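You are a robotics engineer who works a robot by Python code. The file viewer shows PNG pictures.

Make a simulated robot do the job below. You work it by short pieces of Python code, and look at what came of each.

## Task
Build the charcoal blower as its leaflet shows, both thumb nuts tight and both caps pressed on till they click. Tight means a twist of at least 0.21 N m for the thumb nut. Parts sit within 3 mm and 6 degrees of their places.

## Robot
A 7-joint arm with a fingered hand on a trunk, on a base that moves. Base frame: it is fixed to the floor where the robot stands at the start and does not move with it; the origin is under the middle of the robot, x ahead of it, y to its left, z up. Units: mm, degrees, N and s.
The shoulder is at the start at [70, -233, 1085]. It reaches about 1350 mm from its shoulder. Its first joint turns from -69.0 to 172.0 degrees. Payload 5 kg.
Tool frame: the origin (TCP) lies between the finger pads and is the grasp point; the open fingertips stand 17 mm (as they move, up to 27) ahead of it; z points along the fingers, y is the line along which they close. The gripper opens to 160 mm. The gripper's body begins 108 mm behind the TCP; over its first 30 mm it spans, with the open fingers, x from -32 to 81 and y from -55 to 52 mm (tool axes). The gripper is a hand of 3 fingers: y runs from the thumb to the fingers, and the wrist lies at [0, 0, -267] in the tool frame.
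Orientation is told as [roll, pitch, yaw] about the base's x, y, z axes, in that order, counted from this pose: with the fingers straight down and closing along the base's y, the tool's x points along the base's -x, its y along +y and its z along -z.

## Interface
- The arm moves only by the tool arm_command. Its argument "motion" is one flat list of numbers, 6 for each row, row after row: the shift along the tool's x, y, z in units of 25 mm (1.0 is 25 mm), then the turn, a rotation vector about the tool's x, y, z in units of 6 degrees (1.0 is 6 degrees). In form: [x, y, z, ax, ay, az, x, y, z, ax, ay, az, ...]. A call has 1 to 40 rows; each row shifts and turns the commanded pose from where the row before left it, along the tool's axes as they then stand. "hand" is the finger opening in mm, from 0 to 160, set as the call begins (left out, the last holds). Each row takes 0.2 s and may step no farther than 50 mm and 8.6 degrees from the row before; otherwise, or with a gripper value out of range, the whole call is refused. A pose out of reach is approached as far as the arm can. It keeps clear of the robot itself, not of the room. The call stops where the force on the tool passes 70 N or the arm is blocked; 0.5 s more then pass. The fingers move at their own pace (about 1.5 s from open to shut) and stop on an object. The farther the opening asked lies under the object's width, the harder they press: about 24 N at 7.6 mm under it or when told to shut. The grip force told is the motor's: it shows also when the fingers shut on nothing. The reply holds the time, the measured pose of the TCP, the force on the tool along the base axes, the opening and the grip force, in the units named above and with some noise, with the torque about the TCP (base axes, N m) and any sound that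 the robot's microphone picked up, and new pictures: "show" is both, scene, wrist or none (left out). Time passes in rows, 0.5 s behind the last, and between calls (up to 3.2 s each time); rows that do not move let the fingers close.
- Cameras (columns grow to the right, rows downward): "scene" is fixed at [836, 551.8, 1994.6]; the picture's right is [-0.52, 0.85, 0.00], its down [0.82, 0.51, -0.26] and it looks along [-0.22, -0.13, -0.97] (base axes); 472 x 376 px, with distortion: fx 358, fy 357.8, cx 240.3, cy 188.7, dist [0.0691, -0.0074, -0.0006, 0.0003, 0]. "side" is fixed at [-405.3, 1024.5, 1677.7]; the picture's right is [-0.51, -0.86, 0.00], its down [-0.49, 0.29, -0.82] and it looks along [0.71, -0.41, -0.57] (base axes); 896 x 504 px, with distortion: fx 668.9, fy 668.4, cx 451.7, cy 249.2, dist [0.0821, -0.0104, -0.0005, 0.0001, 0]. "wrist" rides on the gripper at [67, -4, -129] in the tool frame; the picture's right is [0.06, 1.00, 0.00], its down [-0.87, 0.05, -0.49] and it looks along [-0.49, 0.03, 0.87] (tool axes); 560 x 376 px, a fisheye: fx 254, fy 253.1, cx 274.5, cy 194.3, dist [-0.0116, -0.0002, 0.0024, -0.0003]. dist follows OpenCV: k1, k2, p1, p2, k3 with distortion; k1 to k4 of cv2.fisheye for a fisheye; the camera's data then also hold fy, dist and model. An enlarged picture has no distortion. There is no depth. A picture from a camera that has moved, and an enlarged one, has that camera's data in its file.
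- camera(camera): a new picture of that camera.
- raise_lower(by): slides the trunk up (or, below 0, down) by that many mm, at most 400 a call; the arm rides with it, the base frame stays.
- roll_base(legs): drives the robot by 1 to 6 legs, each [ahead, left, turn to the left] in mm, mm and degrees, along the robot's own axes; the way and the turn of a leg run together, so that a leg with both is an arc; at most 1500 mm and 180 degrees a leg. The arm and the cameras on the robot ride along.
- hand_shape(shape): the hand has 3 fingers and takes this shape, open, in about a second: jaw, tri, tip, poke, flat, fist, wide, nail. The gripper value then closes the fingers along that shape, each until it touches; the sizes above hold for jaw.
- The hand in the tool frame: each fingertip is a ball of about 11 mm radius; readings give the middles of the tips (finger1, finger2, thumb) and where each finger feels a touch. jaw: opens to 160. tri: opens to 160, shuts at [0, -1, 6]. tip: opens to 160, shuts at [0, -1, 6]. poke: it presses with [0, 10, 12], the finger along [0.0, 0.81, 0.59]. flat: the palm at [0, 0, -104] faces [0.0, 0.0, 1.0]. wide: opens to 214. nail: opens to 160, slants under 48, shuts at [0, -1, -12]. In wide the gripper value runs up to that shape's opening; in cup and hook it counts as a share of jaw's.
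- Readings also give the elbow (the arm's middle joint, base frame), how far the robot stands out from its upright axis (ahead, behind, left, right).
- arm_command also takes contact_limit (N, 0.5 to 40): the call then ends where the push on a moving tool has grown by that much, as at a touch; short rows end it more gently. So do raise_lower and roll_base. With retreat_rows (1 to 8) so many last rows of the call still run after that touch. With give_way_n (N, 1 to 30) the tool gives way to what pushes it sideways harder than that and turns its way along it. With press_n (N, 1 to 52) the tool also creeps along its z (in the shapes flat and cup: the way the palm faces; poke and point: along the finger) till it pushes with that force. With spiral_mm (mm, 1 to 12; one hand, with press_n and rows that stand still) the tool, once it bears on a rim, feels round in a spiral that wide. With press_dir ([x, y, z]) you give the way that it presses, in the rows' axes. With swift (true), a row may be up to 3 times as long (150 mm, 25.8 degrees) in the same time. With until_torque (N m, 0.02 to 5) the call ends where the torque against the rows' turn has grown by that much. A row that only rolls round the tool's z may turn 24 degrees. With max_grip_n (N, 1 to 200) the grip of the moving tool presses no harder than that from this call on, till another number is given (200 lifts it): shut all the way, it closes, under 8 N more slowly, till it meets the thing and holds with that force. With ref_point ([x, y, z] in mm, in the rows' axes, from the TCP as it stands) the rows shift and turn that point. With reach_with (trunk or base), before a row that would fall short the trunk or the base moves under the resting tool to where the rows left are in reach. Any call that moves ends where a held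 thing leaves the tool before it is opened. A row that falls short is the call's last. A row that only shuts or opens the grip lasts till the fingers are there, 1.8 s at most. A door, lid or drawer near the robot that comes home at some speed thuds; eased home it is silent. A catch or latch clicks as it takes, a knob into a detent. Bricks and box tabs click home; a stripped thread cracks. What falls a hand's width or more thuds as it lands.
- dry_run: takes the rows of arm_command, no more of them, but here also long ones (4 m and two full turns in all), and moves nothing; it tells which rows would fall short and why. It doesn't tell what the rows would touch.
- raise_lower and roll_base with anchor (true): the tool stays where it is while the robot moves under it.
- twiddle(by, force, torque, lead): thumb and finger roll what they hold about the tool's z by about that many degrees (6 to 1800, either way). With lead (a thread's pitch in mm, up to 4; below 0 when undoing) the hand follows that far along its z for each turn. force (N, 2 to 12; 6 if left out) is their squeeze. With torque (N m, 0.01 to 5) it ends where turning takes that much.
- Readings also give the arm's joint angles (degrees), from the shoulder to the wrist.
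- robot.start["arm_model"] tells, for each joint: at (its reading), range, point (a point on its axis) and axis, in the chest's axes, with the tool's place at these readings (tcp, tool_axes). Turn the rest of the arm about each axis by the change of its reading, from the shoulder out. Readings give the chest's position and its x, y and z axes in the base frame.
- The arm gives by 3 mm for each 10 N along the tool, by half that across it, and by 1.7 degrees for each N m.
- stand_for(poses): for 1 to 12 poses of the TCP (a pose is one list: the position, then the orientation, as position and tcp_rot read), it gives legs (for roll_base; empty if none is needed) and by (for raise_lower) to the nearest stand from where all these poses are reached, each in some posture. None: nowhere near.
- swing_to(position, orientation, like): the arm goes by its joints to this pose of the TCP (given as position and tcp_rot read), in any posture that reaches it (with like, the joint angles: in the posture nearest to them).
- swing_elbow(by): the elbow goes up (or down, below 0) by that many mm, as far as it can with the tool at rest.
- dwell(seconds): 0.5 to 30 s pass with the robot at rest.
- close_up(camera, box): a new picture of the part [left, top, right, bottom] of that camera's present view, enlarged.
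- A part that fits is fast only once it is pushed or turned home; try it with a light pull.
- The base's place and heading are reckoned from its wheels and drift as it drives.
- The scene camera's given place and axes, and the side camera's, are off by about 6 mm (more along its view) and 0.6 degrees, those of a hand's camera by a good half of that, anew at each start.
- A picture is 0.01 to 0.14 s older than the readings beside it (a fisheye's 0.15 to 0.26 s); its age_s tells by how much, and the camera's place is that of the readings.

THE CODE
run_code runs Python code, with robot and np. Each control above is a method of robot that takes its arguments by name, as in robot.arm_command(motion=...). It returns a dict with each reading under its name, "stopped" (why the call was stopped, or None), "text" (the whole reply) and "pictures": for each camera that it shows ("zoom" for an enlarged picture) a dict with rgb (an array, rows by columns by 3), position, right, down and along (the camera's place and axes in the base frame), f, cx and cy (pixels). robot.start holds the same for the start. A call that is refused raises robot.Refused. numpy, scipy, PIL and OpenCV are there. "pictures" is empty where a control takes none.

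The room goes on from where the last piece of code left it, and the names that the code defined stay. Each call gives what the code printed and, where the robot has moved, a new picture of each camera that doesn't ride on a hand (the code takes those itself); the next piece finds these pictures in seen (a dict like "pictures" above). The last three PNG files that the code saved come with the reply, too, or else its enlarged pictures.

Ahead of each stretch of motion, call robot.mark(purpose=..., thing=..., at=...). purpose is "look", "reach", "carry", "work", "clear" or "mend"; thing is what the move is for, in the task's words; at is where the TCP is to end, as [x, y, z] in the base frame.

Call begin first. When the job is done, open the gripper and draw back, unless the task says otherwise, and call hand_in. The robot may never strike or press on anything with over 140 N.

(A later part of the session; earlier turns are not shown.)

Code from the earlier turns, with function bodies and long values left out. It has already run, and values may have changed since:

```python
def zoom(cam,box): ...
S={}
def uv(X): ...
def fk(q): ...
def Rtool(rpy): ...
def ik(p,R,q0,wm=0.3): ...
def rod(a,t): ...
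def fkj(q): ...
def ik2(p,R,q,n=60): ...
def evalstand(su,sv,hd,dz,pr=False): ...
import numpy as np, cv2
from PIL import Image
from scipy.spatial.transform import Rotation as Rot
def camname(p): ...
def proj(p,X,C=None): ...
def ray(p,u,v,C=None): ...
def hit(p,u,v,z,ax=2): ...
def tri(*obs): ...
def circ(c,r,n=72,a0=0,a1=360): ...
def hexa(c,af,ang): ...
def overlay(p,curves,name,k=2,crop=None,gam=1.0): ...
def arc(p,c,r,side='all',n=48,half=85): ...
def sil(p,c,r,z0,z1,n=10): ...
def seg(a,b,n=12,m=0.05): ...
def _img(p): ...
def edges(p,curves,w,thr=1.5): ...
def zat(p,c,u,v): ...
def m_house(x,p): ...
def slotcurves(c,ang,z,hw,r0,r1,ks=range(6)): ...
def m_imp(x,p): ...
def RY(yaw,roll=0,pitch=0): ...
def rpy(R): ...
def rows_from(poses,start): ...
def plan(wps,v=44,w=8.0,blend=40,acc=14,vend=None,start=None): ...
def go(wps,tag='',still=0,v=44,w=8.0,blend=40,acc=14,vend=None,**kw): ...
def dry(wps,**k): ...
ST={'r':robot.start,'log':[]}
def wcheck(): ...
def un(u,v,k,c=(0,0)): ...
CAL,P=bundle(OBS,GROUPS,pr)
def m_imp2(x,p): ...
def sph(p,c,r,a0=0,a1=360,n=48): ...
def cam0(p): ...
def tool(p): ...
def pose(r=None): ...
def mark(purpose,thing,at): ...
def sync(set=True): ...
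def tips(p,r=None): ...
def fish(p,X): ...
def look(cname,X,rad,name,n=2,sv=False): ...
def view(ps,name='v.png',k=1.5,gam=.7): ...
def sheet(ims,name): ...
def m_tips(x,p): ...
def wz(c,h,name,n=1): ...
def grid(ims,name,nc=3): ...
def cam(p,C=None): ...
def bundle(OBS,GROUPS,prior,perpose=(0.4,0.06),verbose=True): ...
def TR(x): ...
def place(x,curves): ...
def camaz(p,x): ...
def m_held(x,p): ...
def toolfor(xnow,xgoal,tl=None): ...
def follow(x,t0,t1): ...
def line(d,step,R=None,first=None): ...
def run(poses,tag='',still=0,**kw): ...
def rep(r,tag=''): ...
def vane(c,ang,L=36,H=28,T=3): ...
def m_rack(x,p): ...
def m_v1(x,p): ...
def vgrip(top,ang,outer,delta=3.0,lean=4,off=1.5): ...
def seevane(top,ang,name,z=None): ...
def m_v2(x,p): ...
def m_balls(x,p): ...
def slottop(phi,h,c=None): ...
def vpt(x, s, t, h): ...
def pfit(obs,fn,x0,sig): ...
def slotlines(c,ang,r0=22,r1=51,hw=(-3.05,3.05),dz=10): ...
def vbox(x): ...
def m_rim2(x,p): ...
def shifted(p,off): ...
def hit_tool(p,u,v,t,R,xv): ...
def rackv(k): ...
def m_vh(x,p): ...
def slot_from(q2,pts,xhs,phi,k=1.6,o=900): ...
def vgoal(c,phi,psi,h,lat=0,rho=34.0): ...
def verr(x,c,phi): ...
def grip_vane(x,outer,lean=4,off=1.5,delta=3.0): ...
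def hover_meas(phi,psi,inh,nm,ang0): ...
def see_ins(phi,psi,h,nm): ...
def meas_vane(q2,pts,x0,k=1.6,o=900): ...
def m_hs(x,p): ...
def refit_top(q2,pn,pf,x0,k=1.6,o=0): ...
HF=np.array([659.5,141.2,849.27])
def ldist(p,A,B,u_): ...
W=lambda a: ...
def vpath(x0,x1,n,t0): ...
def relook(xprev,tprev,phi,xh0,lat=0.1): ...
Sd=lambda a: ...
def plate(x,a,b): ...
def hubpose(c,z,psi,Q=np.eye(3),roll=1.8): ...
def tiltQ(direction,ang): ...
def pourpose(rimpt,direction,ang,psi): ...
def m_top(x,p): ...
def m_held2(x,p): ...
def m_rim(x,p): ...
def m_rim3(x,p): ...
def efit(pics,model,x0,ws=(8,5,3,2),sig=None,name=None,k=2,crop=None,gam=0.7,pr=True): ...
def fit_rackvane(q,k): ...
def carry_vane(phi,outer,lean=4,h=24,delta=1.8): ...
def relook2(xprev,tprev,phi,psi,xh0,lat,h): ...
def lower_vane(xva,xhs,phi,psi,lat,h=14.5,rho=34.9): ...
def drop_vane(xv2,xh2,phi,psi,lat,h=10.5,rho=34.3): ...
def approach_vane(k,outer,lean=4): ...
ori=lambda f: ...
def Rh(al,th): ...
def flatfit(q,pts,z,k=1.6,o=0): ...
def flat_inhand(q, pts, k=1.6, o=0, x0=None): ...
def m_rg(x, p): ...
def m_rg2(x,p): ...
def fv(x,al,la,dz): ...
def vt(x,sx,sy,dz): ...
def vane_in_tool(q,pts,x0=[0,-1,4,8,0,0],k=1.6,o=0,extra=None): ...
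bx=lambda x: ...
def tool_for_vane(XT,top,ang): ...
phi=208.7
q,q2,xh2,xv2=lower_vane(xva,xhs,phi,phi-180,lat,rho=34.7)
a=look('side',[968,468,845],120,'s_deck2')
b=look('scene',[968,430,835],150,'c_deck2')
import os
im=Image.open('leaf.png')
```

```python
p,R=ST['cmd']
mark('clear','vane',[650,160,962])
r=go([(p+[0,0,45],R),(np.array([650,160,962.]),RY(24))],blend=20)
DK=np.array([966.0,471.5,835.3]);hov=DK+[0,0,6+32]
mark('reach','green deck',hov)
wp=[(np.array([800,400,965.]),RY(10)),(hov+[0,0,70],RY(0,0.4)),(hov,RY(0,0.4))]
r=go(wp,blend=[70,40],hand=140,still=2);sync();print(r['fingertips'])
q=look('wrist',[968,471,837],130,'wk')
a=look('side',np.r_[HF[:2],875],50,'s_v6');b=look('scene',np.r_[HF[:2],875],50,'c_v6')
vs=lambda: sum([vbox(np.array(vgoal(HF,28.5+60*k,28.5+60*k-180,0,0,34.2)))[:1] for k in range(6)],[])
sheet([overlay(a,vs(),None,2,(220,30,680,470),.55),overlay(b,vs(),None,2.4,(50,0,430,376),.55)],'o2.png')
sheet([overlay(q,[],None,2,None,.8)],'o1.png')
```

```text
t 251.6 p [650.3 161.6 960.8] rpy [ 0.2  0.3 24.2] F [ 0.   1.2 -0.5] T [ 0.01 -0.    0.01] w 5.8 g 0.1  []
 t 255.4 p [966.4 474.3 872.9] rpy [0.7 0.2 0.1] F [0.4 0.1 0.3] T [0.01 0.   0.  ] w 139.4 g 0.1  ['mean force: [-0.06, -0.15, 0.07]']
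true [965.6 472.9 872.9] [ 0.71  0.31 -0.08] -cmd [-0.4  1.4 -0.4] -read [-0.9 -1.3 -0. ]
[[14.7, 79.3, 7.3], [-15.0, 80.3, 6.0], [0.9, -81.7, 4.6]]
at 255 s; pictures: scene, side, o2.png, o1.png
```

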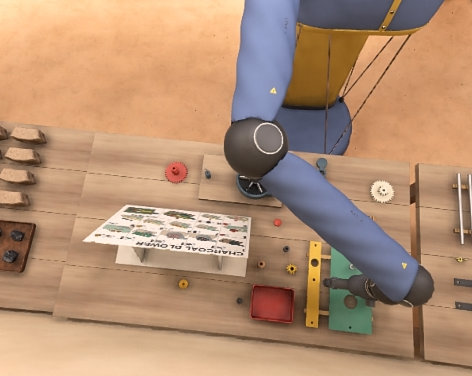

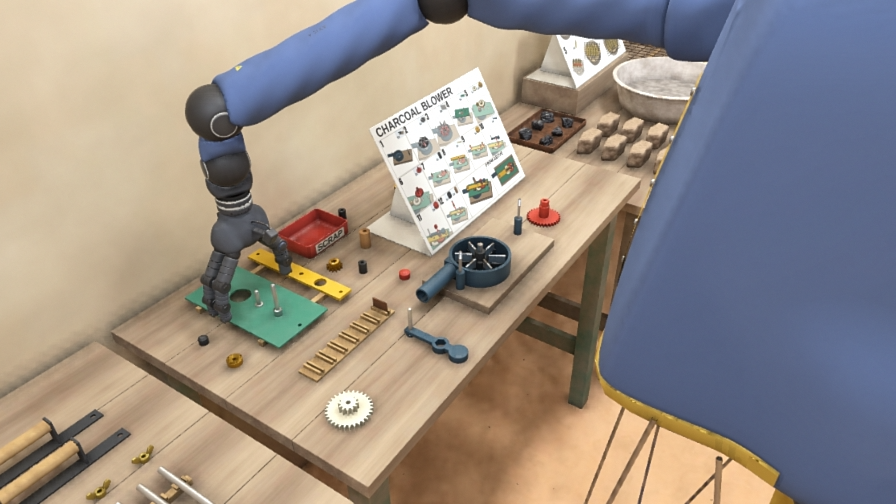

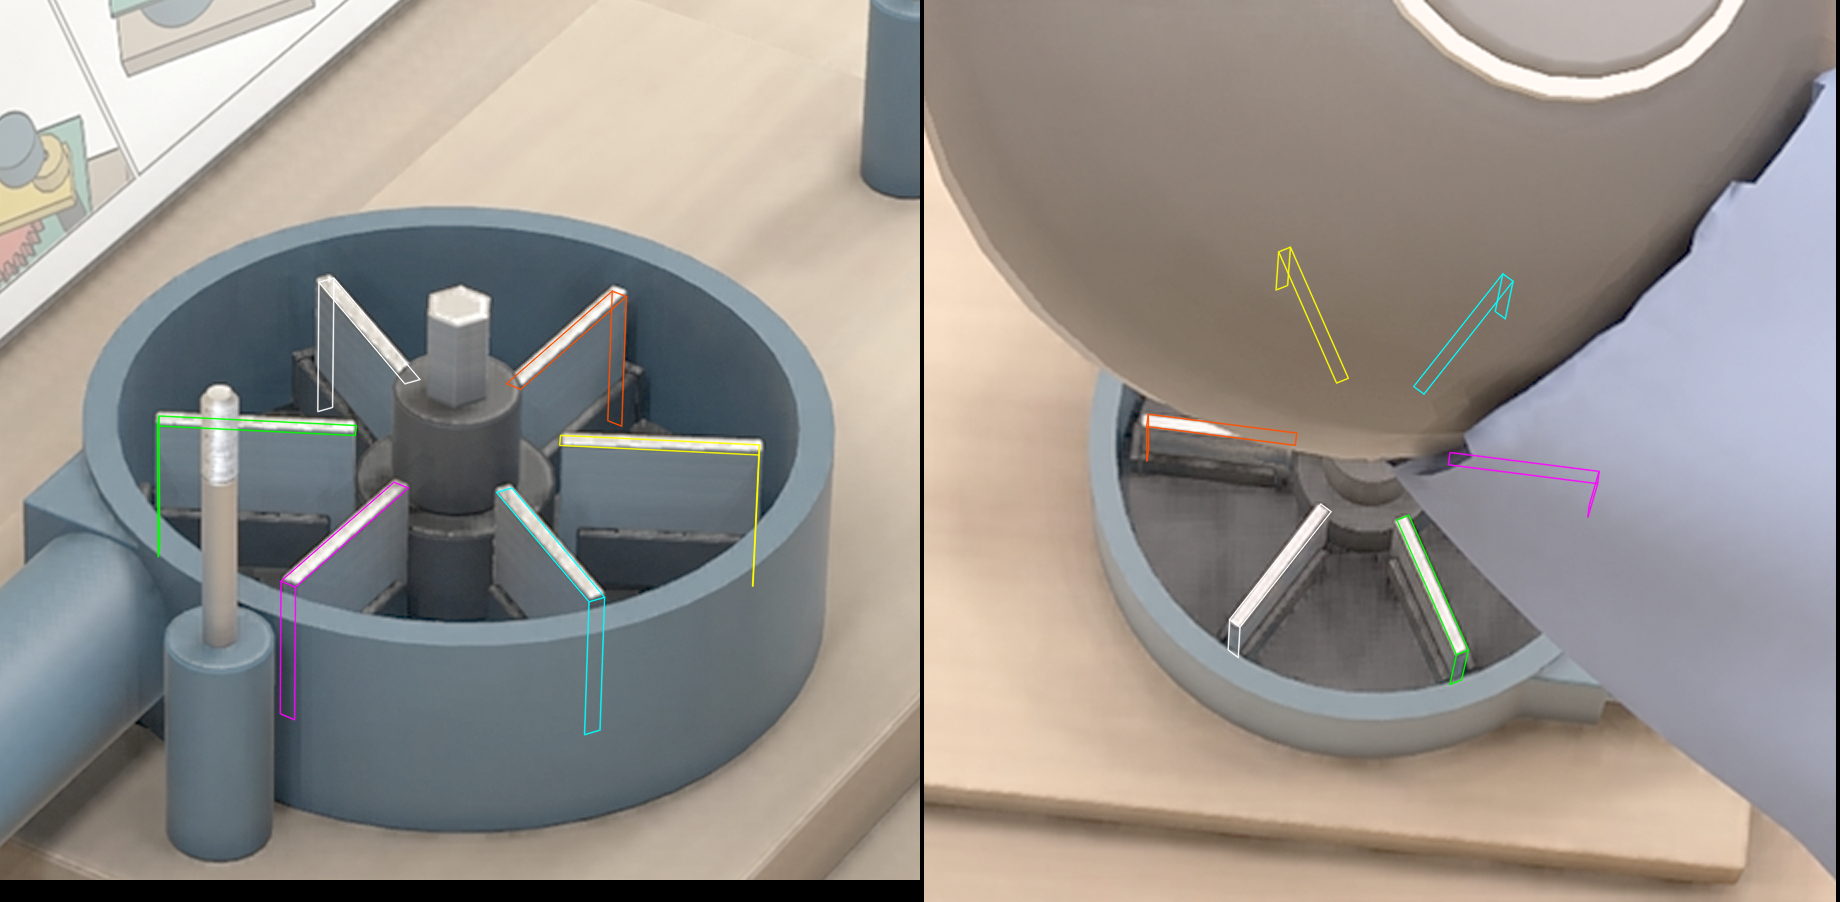

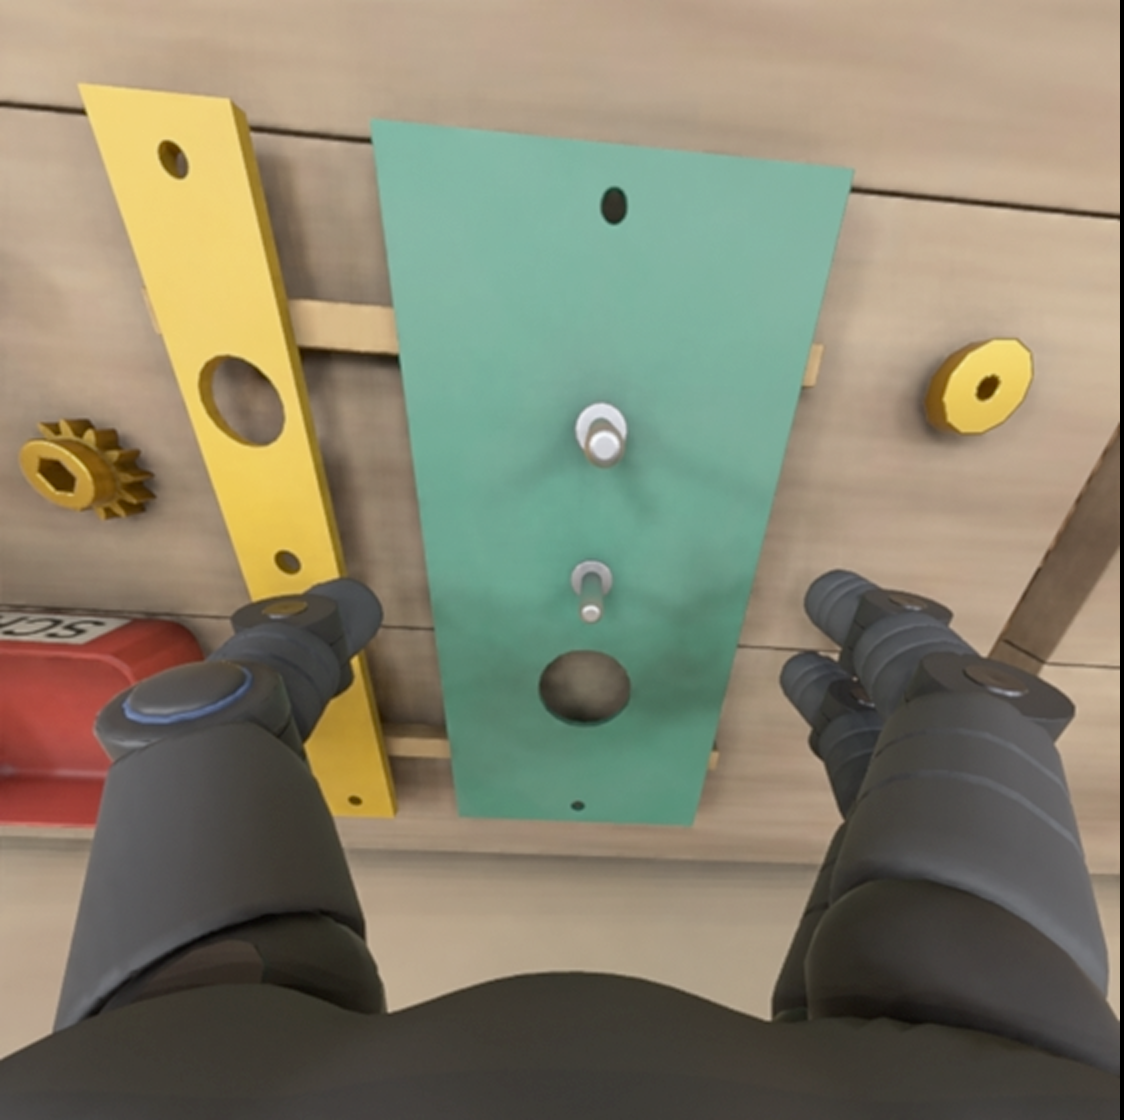

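```python
DL=116.4
def m_deck(x,p,parts='hbe',rh=3.6):
    cs=[]
    if 'h' in parts: cs+=[circ(np.array([s*DL,0,0.]),rh,20) for s in(1,-1)]
    if '1' in parts: cs+=[circ(np.array([DL,0,0.]),rh,20)]
    if '2' in parts: cs+=[circ(np.array([-DL,0,0.]),rh,20)]
    if 'b' in parts: cs+=[circ(np.array([43.2,0,0.]),19.5,36)]
    if 'e' in parts:
        L,W=128.4,63.35
        cs+=[seg(np.array(a_,float),np.array(b_,float),16,.03) for a_,b_ in(([-L,-W,0],[-25,-W,0]),([25,-W,0],[L,-W,0]),([-L,W,0],[-25,W,0]),([25,W,0],[L,W,0]),([L,-W,0],[L,W,0]),([-L,-W,0],[-L,W,0]))]
    return place(x,cs)
xd=efit([q],m_deck,[968.6,471.5,837.1,0,0,0],ws=(10,6,4,2),sig=[5,5,3,2,1,1],name='o1.png',k=2,gam=.8)
xf=efit([S['s_deck2'],S['c_deck2']],m_deck,[968.6,468.3,837.1,0,0,0],ws=(4,3,2),sig=[5,5,3,2,1,1],name='o2.png',k=1.5,gam=.8)
```

```text
fit [968.68 471.88 835.66  -0.24  -0.21   0.1 ] n 172 med 0.25 inl 0.88
fit [968.87 468.37 837.16   0.01  -0.16  -0.03] n 307 med 0.42 inl 0.82
at 255 s; pictures: o1.png, o2.png
```

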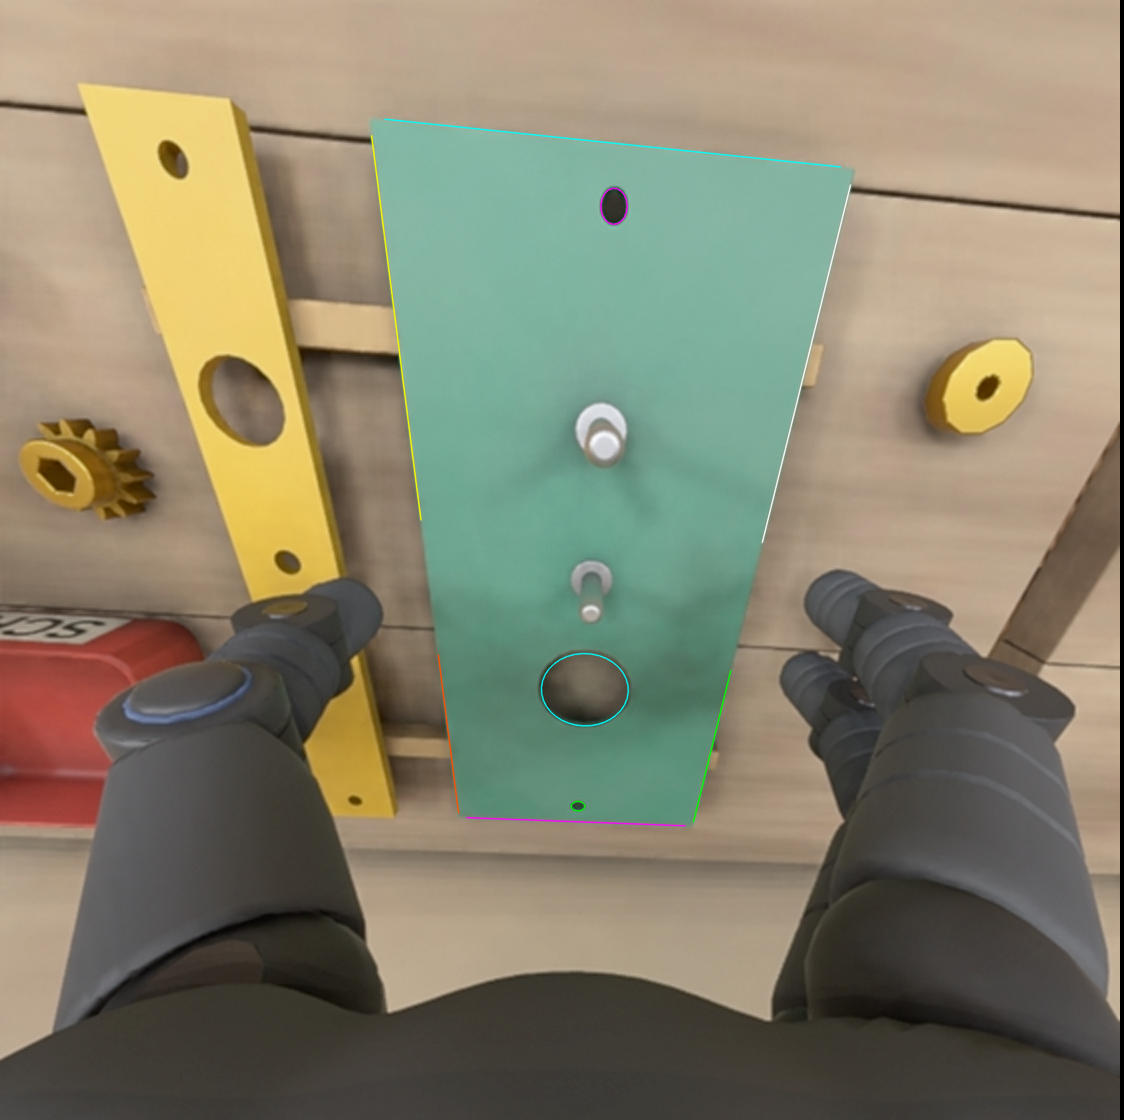

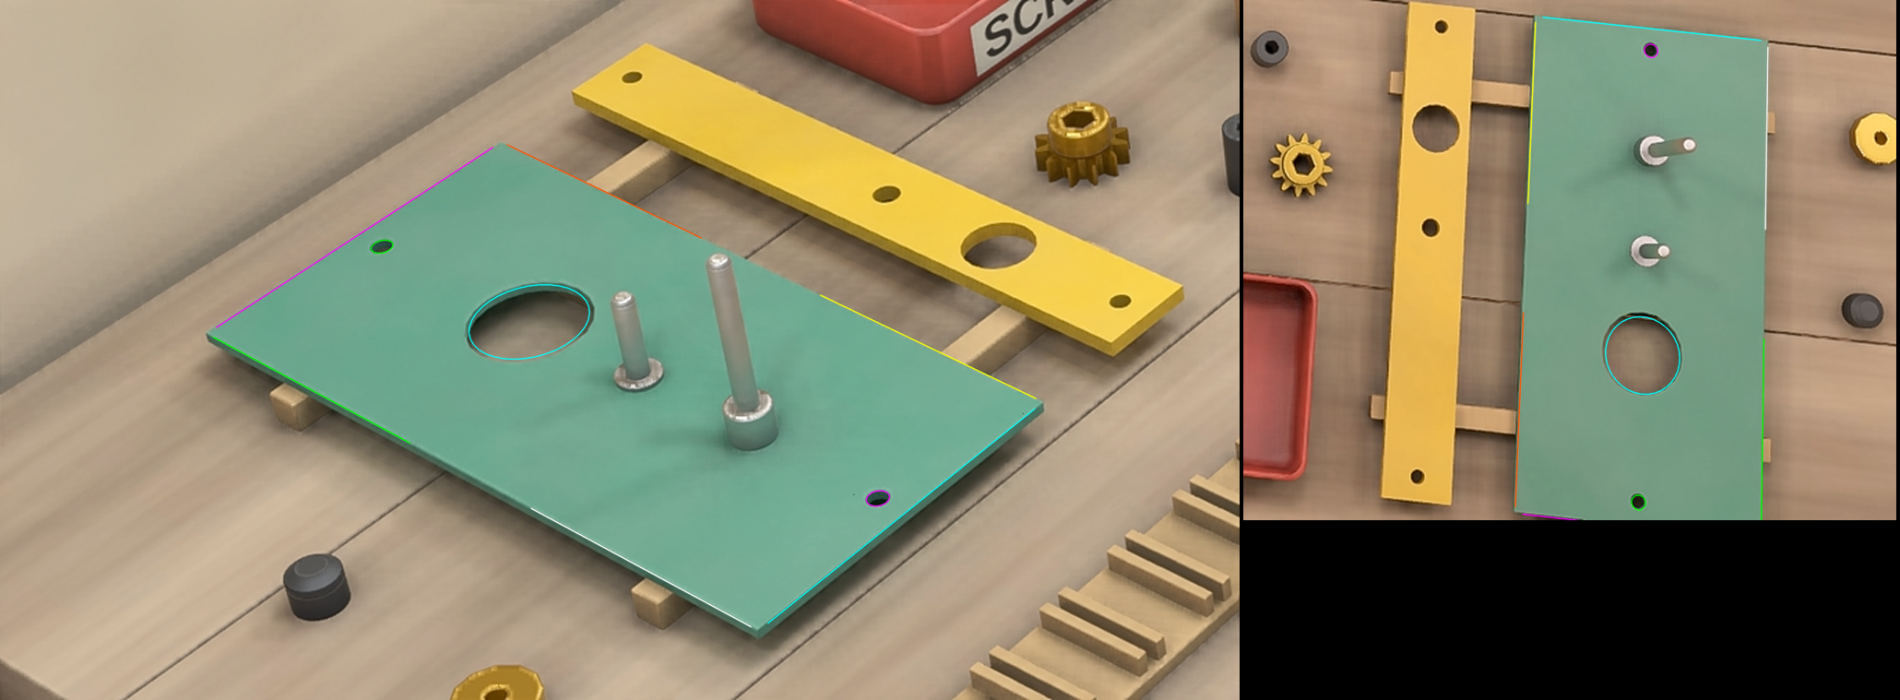

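```python
ST['cmd']=(tool(q)[0],ST['cmd'][1])
Rk=RY(xd[3],0.5);tg=np.array([963.5,xd[1]+0.5,839.3])
mark('reach','green deck',tg)
r=go([(tg+[0,0,14],Rk),(tg,Rk)],v=12,blend=8,acc=5)
r=run([],still=4,hand=110,max_grip_n=16);print(r['fingertips']);sync(False)
a=look('side',[963,468,845],80,'sk')
sheet([overlay(a,[],None,1.6,None,.7)],'o1.png')
```

```text
t 256.9 p [962.9 473.9 838.6] rpy [0.7 0.2 0.1] F [-0.  -0.8  0. ] T [-0.01  0.05 -0.01] w 139.4 g 0.1  []
 t 258.5 p [962.9 473.9 838.9] rpy [0.6 0.2 0.1] F [0.  0.8 0.7] T [-0.04 -0.04 -0.03] w 122.5 g 15.8  ['mean force: [-0.66, 0.89, 0.4]', 'touch: [[15.3, 63.0, 7.2], [-13.4, 62.8, 5.9], [0.1, -64.9, 4.9]]']
[[15.5, 71.1, 7.0], [-14.9, 71.5, 7.4], [-0.3, -73.7, 5.6]]
true [962.7 471.8 839.1] [ 0.75  0.16 -0.  ] -cmd [-0.8 -0.5 -0.2] -read [-0.2 -2.1  0.2]
at 259 s; pictures: scene, side, o1.png
```

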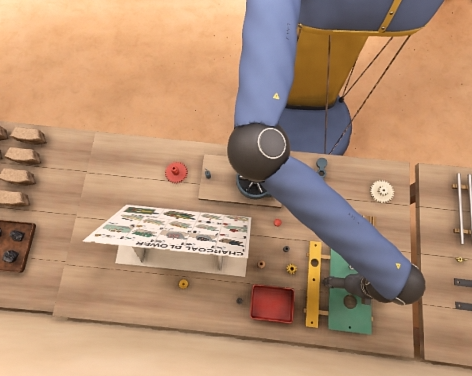

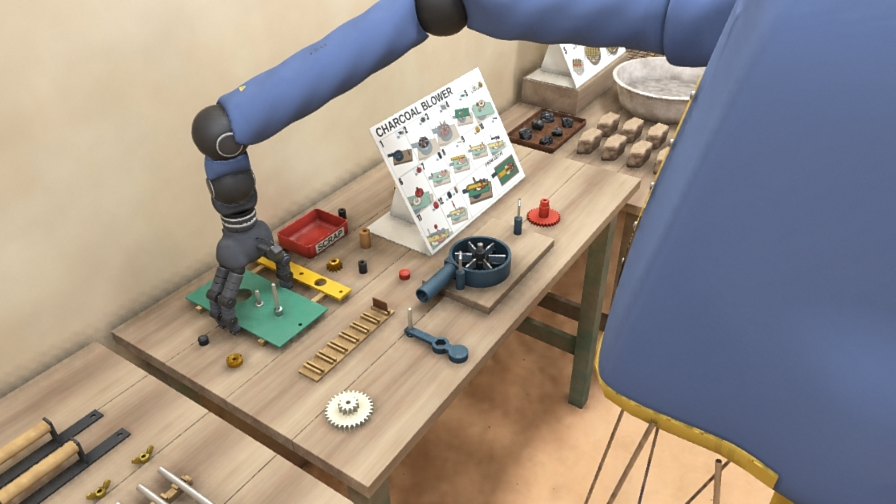

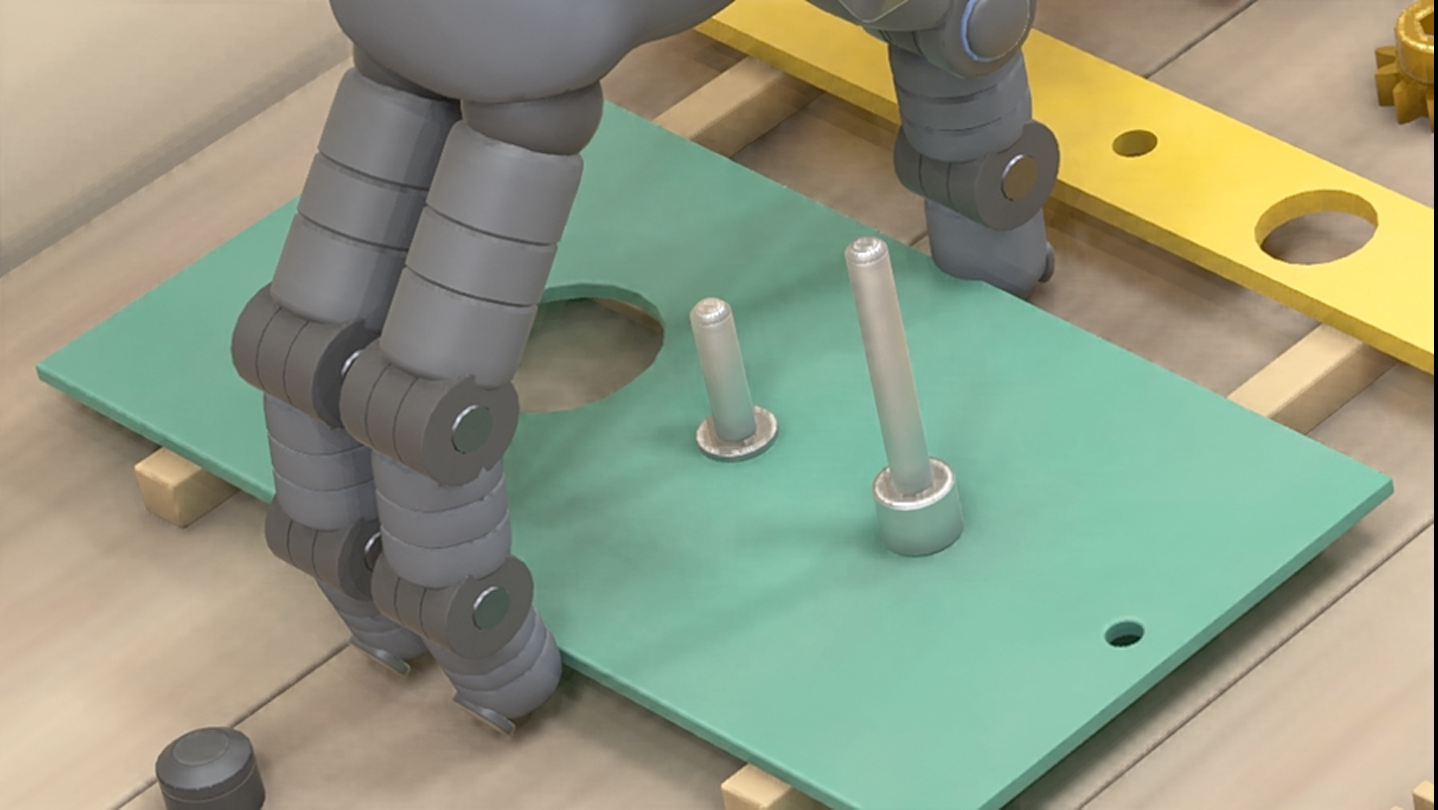

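```python
p,R=ST['cmd']
mark('carry','green deck',p+[0,0,35])
r=run([(p+[0,0,z],R) for z in(2,6,13,22,30,35)],still=2);sync()
q=look('wrist',[968,471,872],130,'wk');t,R=tool(q)
xd1=efit([q],m_deck,[xd[0],xd[1],xd[2]+35,xd[3],0,0],ws=(12,8,4,2),sig=[5,5,3,2,2,2])
def rel(x,tl): 
    a_,A=TR(x);return (a_-tl[0])@tl[1],tl[1].T@A
DT=rel(xd1,(t,R));print(DT[0].round(2),Rot.from_matrix(DT[1]@RY(0)).as_rotvec(degrees=True).round(2))
def m_stud(x,p,h0=2.5,h1=45):
    c=np.array([x[0],x[1],0]);return sil(p,c,3.0,929.5-h1,929.5-h0)
pics={}
for nm in 'AB':
    X=P['stud%s_top'%nm];pics[nm]=(look('side',X-[0,0,20],20,'s_st'+nm),look('scene',X-[0,0,20],25,'c_st'+nm))
sheet([overlay(pp,m_stud(P['stud%s_top'%nm],pp)+[circ(P['stud%s_top'%nm],1.9,16)],None,2,(pp['rgb'].shape[1]//2-110,0,pp['rgb'].shape[1]//2+110,376),.7) for nm in 'AB' for pp in pics[nm]],'o2.png')
sheet([overlay(q,m_deck(xd1,q),None,1.7,None,.8)],'o1.png')
```

```text
t 260.2 p [962.  474.1 876.7] rpy [0.7 0.2 0.1] F [ 0.4  0.4 -4.1] T [0.01 0.02 0.04] w 122.3 g 16.3  ['mean force: [-0.03, -0.47, -3.59]', 'touch: [[14.8, 62.6, 7.4], [-14.7, 61.5, 6.7], [0.1, -66.3, 4.9]]']
true [962.8 471.9 875.2] [0.6  0.28 0.01] -cmd [-0.7 -0.5  0.9] -read [ 0.7 -2.2 -1.5]
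fit [968.84 469.44 870.8   -0.3    0.3    0.41] n 172 med 0.25 inl 0.91
[-6.07 -2.51  4.37] [0.3  0.13 0.31]
at 260 s; pictures: scene, side, o2.png, o1.png
```

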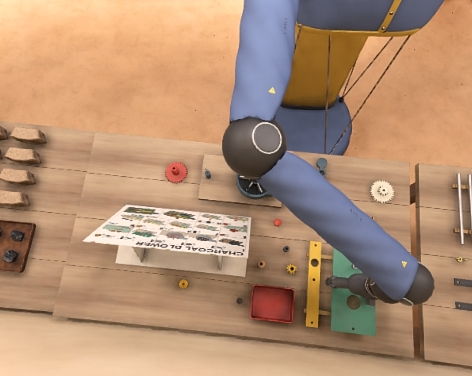

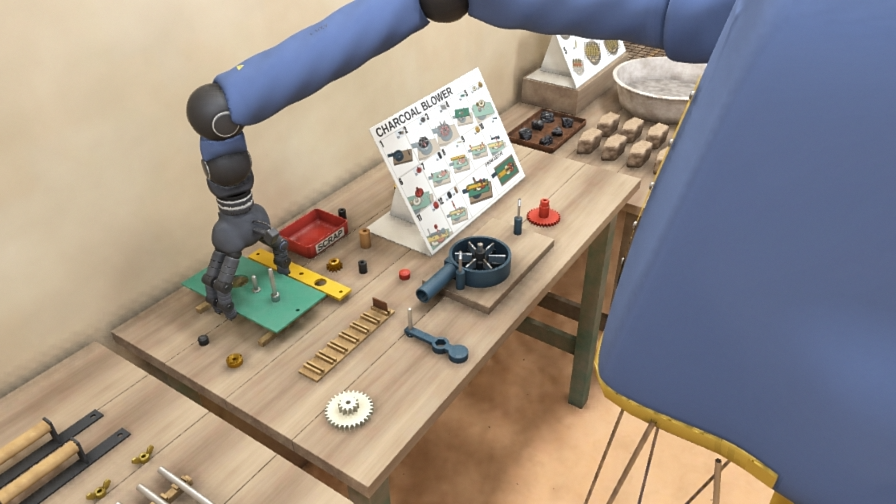

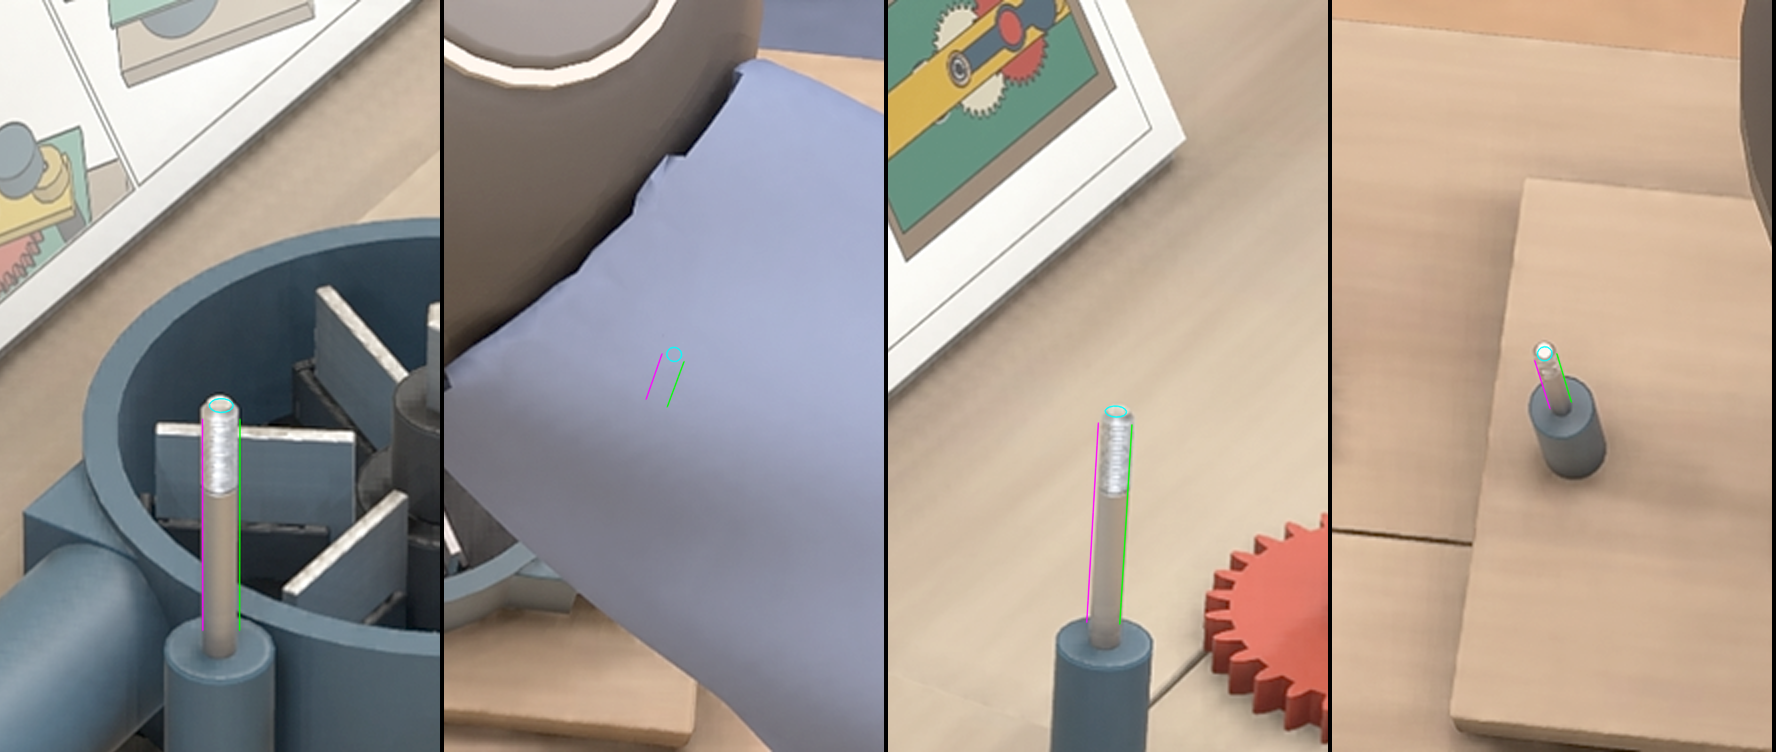

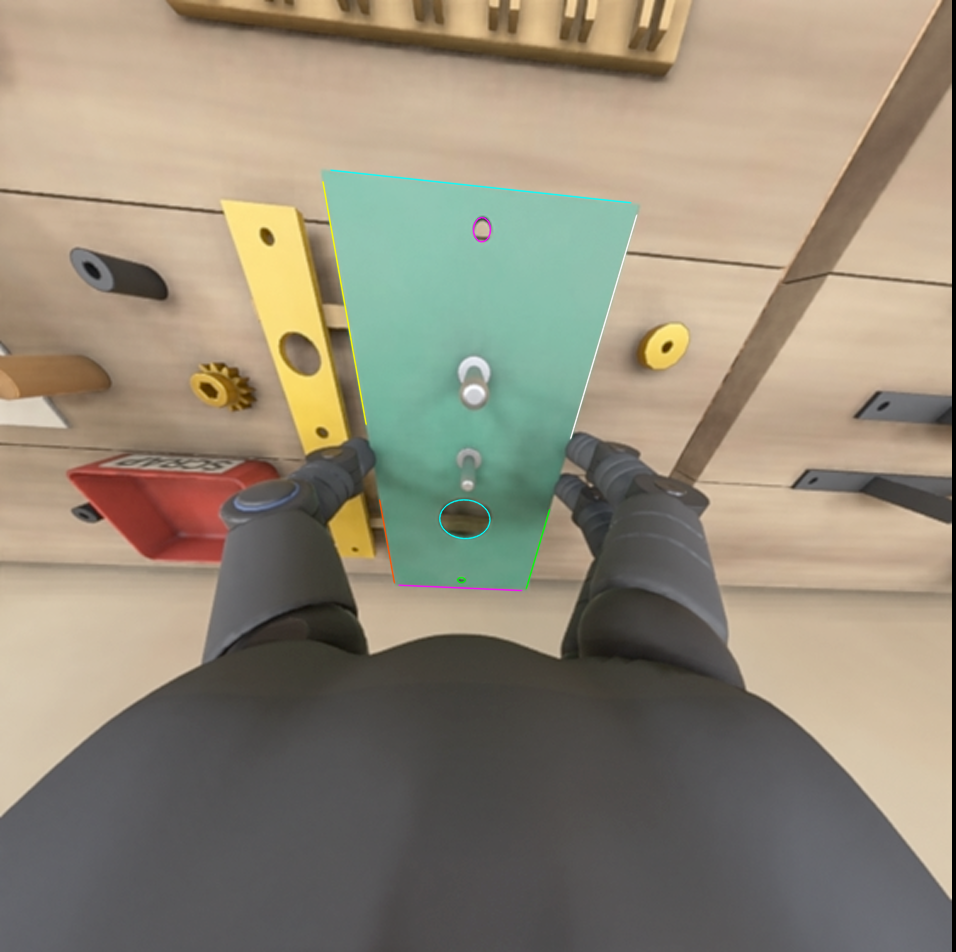

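```python
SA=np.array([659.55,214.6,929.5]);SB=np.array([659.8,-18.0,929.5]);SM=(SA+SB)/2;YAWS=np.degrees(np.arctan2(*(SA-SB)[1::-1]));print(YAWS)
def tool_from(DT,x):
    b,B=TR(x);Rr=B@DT[1].T;return b-Rr@DT[0],Rr
hov=tool_from(DT,[SM[0]+.5,SM[1]+1.5,929.5+6+3.8-0.7,YAWS,0,0]);p,R=ST['cmd']
mark('carry','green deck',hov[0])
wp=[(p+[-5,0,65],R),(np.array([790,400,975.]),RY(45,.5)),(np.array([668,230,975.]),RY(86,.5)),(hov[0]+[0,8,28],hov[1]),hov]
ps=plan(wp,blend=[35,80,60,20],acc=9,v=38,w=7)
print(len(ps),robot.dry_run(motion=rows_from(ps[:40],ST['cmd']))['text'][:100])
r=run(ps,still=2);sync()
def deckpics(z):
    o={}
    for nm,X in (('A',SA),('B',SB)):
        o[nm]=(look('side',np.r_[X[:2],z],20,'s_h'+nm),look('scene',np.r_[X[:2],z],25,'c_h'+nm))
    return o
pics=deckpics(939)
q=look('wrist',ST['true'][0]+[0,0,-4],130,'wk')
sheet([overlay(pp,[circ(np.r_[X[:2],939.3],3.6,20),circ(X,1.9,16)],None,2,(pp['rgb'].shape[1]//2-110,50,pp['rgb'].shape[1]//2+110,376),.7) for nm,X in (('A',SA),('B',SB)) for pp in pics[nm]],'o2.png')
sheet([overlay(q,[],None,1.7,None,.8)],'o1.png')
```

```text
90.06158185452519
23 every row is in reach
fingertips at the last pose, as now bent (base frame): [[493.0, 323.0, 935.0],
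 t 265.3 p [656.8  96.5 942.5] rpy [ 0.2 -0.2 90.1] F [ 0.4 -0.3 -3.8] T [-0.01  0.06  0.01] w 122.1 g 15.9  ['mean force: [-0.22, -0.07, -3.76]', 'touch: [[14.7, 61.5, 6.2], [-14.8, 62.4, 7.1], [0.0, -66.1, 4.6]]']
true [657.2  95.3 941.8] [ 0.14 -0.03 90.02] -cmd [-0.5  1.6 -1.1] -read [ 0.5 -1.1 -0.7]
at 265 s; pictures: scene, side, o2.png, o1.png
```

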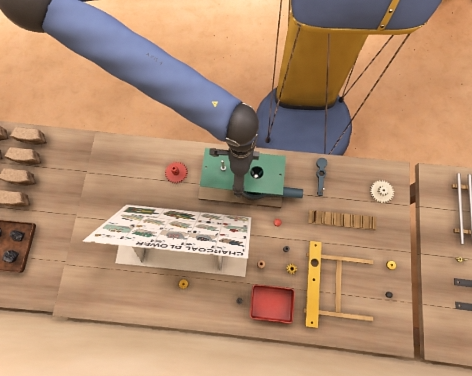

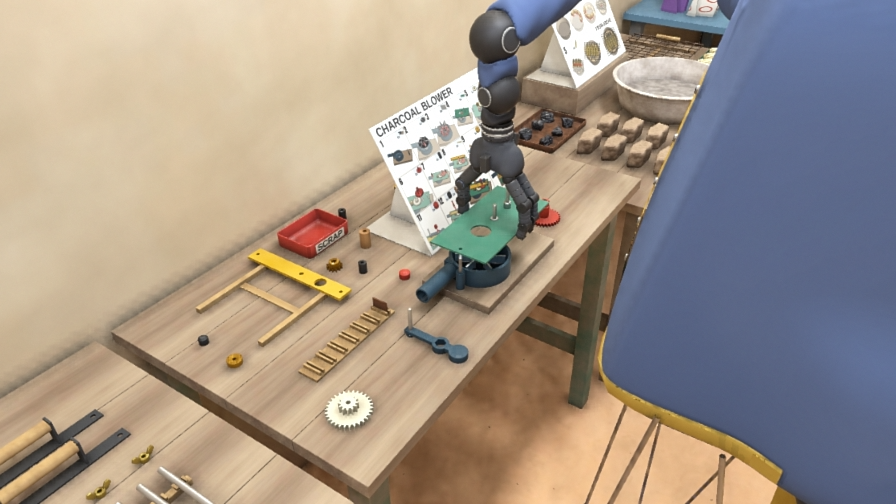

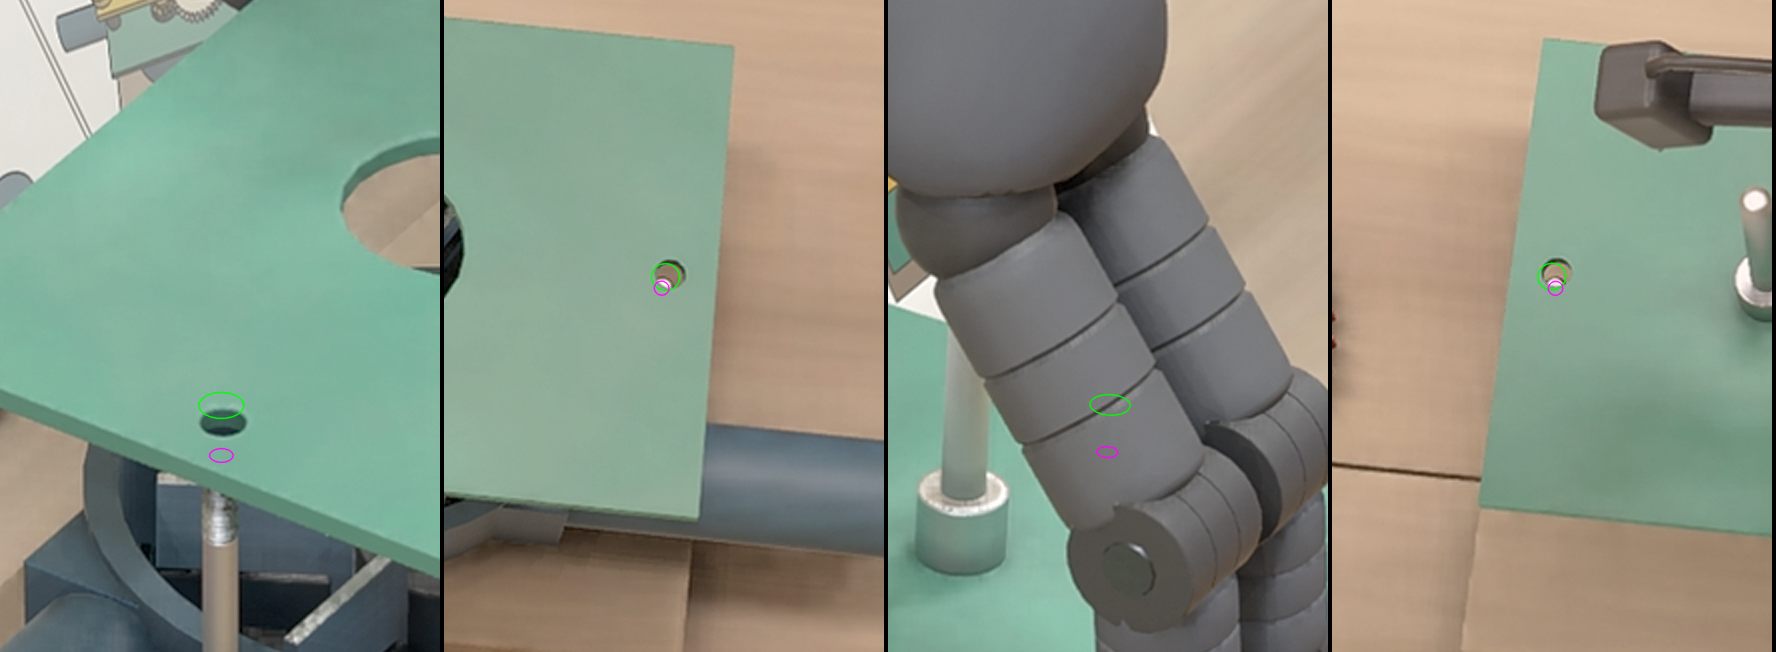

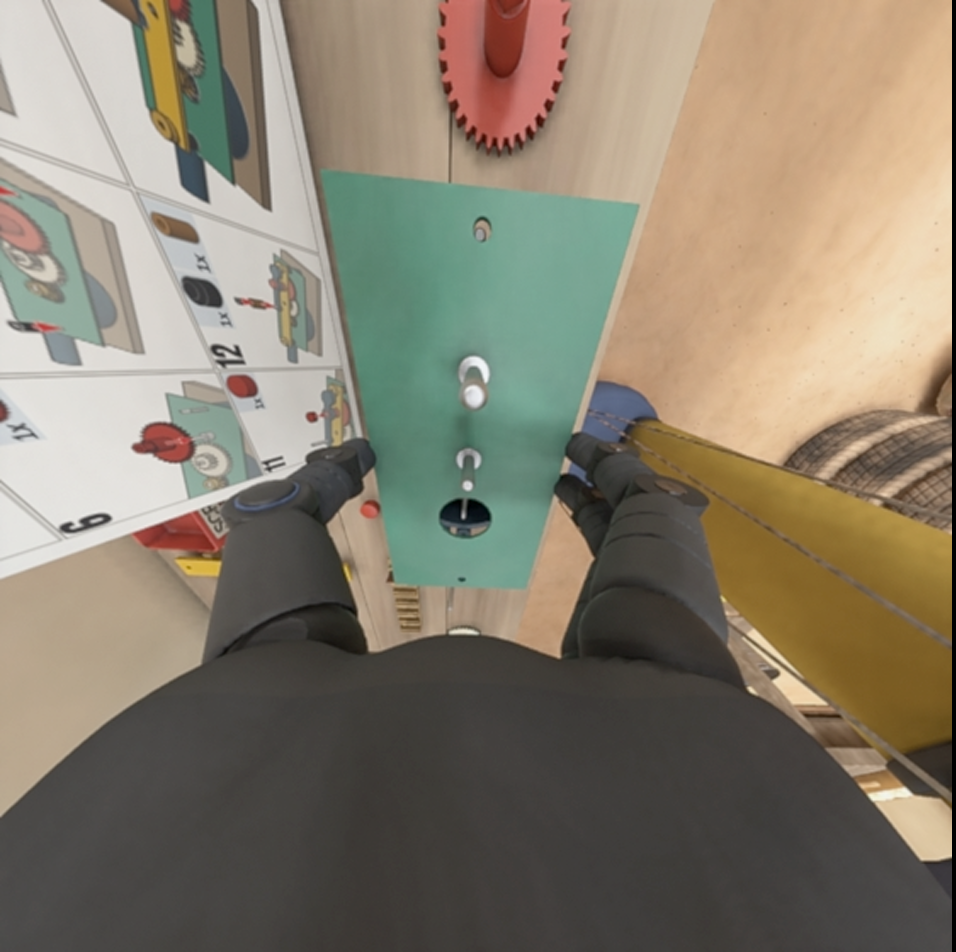

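```python
xd2=efit([q],m_deck,[659.8,101.3,937.5,90,0,0],ws=(6,4,2),sig=[5,5,3,2,2,2])
def m_h(x,p): return [circ(np.array(x[:3]),3.65,20)]
HA=efit(list(pics['A']),m_h,[659,216,937],ws=(8,4,2),sig=[3,3,3])
HB=efit([pics['B'][1]],m_h,[659,-17,HA[2]+(xd2[5]*0+0)],ws=(4,2),sig=[3,3,.3])
print(HA-SA,HB-SB,np.linalg.norm(HA-HB))
def crop(pp,X,h):
    u,v=proj(pp,np.array(X)[None])[0];return (int(u)-h,int(v)-h,int(u)+h,int(v)+h)
qb=look('wrist',np.r_[xd2[0],xd2[1]-DL,xd2[2]-3],14,'wkb')
ims=[overlay(pics[n][1],[circ(H,3.65,20),circ(X,1.9,16)],None,12,crop(pics[n][1],H,20),.7) for n,H,X in (('A',HA,SA),('B',HB,SB))]
ims.append(overlay(qb,m_deck(xd2,qb,'2'),None,3,crop(qb,np.r_[xd2[0],xd2[1]-DL,xd2[2]],80),.7))
sheet(ims,'o1.png')
```

```text
fit [659.64 102.97 938.54  90.26  -1.37  -1.6 ] n 170 med 0.25 inl 0.82
fit [658.13 216.14 937.38] n 39 med 0.19 inl 0.95
fit [657.83 -17.01 937.39] n 20 med 0.25 inl 1.0
[-1.4225693   1.53771161  7.88188095] [-1.97490166  0.9906454   7.88714195] 233.14726229240287
at 265 s; pictures: o1.png
```

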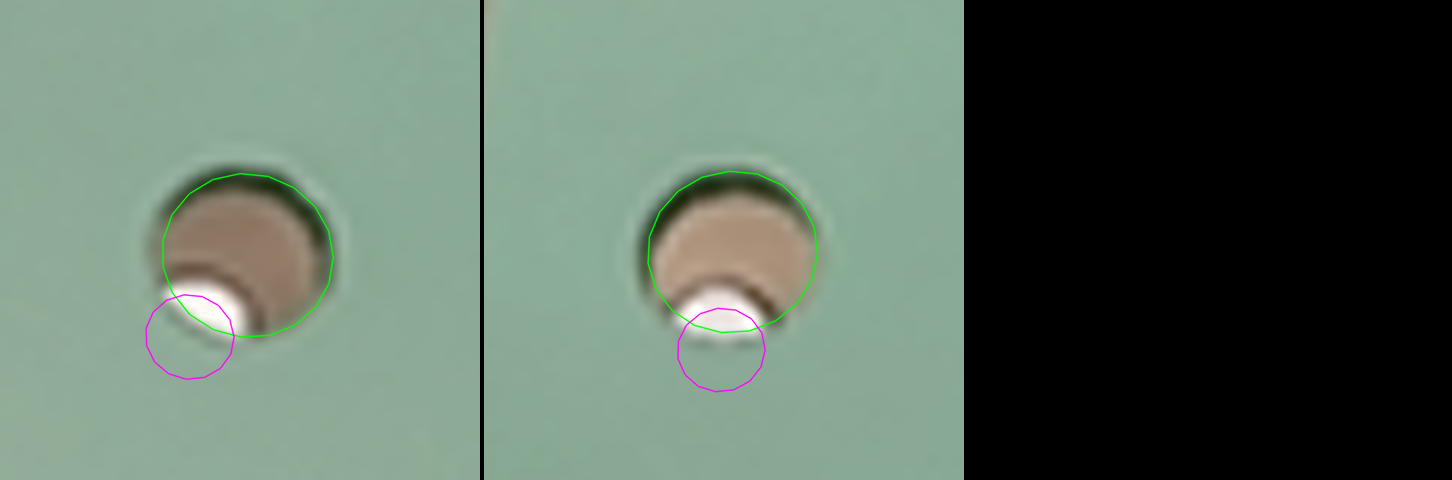

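```python
t,R=tool(q)
def x_from(DT,tl):
    b=tl[0]+tl[1]@DT[0];B=tl[1]@DT[1];z=B[:,2]
    tx,ty=np.degrees(-np.arcsin(z[1])),np.degrees(np.arctan2(z[0],z[2]))
    Z=Rot.from_euler('xyz',[tx,ty,0],degrees=True).as_matrix().T@B
    return np.r_[b,np.degrees(np.arctan2(Z[1,0],Z[0,0])),tx,ty]
x0=x_from(DT,(t,R));print(x0.round(2))
xd2=efit([q],m_deck,x0,ws=(3,2),sig=[2,2,2,1,1,1])
assert abs(xd2[4])<.7 and abs(xd2[5])<.7
p,R=ST['cmd']
mark('carry','green deck',p+[1.15,-.95,-12])
r=run([(p+[1.15,-.95,z],R) for z in(-1,-2.5,-4,-5.5,-7,-8.5,-10,-12)],contact_limit=2.5,still=2)
pics=deckpics(927)
sheet([overlay(pp,[],None,4,crop(pp,X,55),.7) for nm,X in (('A',SA),('B',SB)) for pp in pics[nm]],'o2.png')
```

```text
[659.74 101.4  937.47  89.71  -0.1   -0.16]
fit [659.56 101.58 937.37  89.85  -0.39  -0.53] n 171 med 0.26 inl 0.95
 t 267.5 p [658.3  94.8 929.9] rpy [ 0.2 -0.2 90.1] F [-0.4  0.1 -2.8] T [-0.02 -0.05  0.01] w 122.0 g 16.0  ['mean force: [-0.29, -0.04, -3.78]', 'touch: [[14.5, 61.4, 6.5], [-14.9, 61.7, 7.4], [0.1, -66.4, 5.2]]']
at 268 s; pictures: scene, side, o2.png
```

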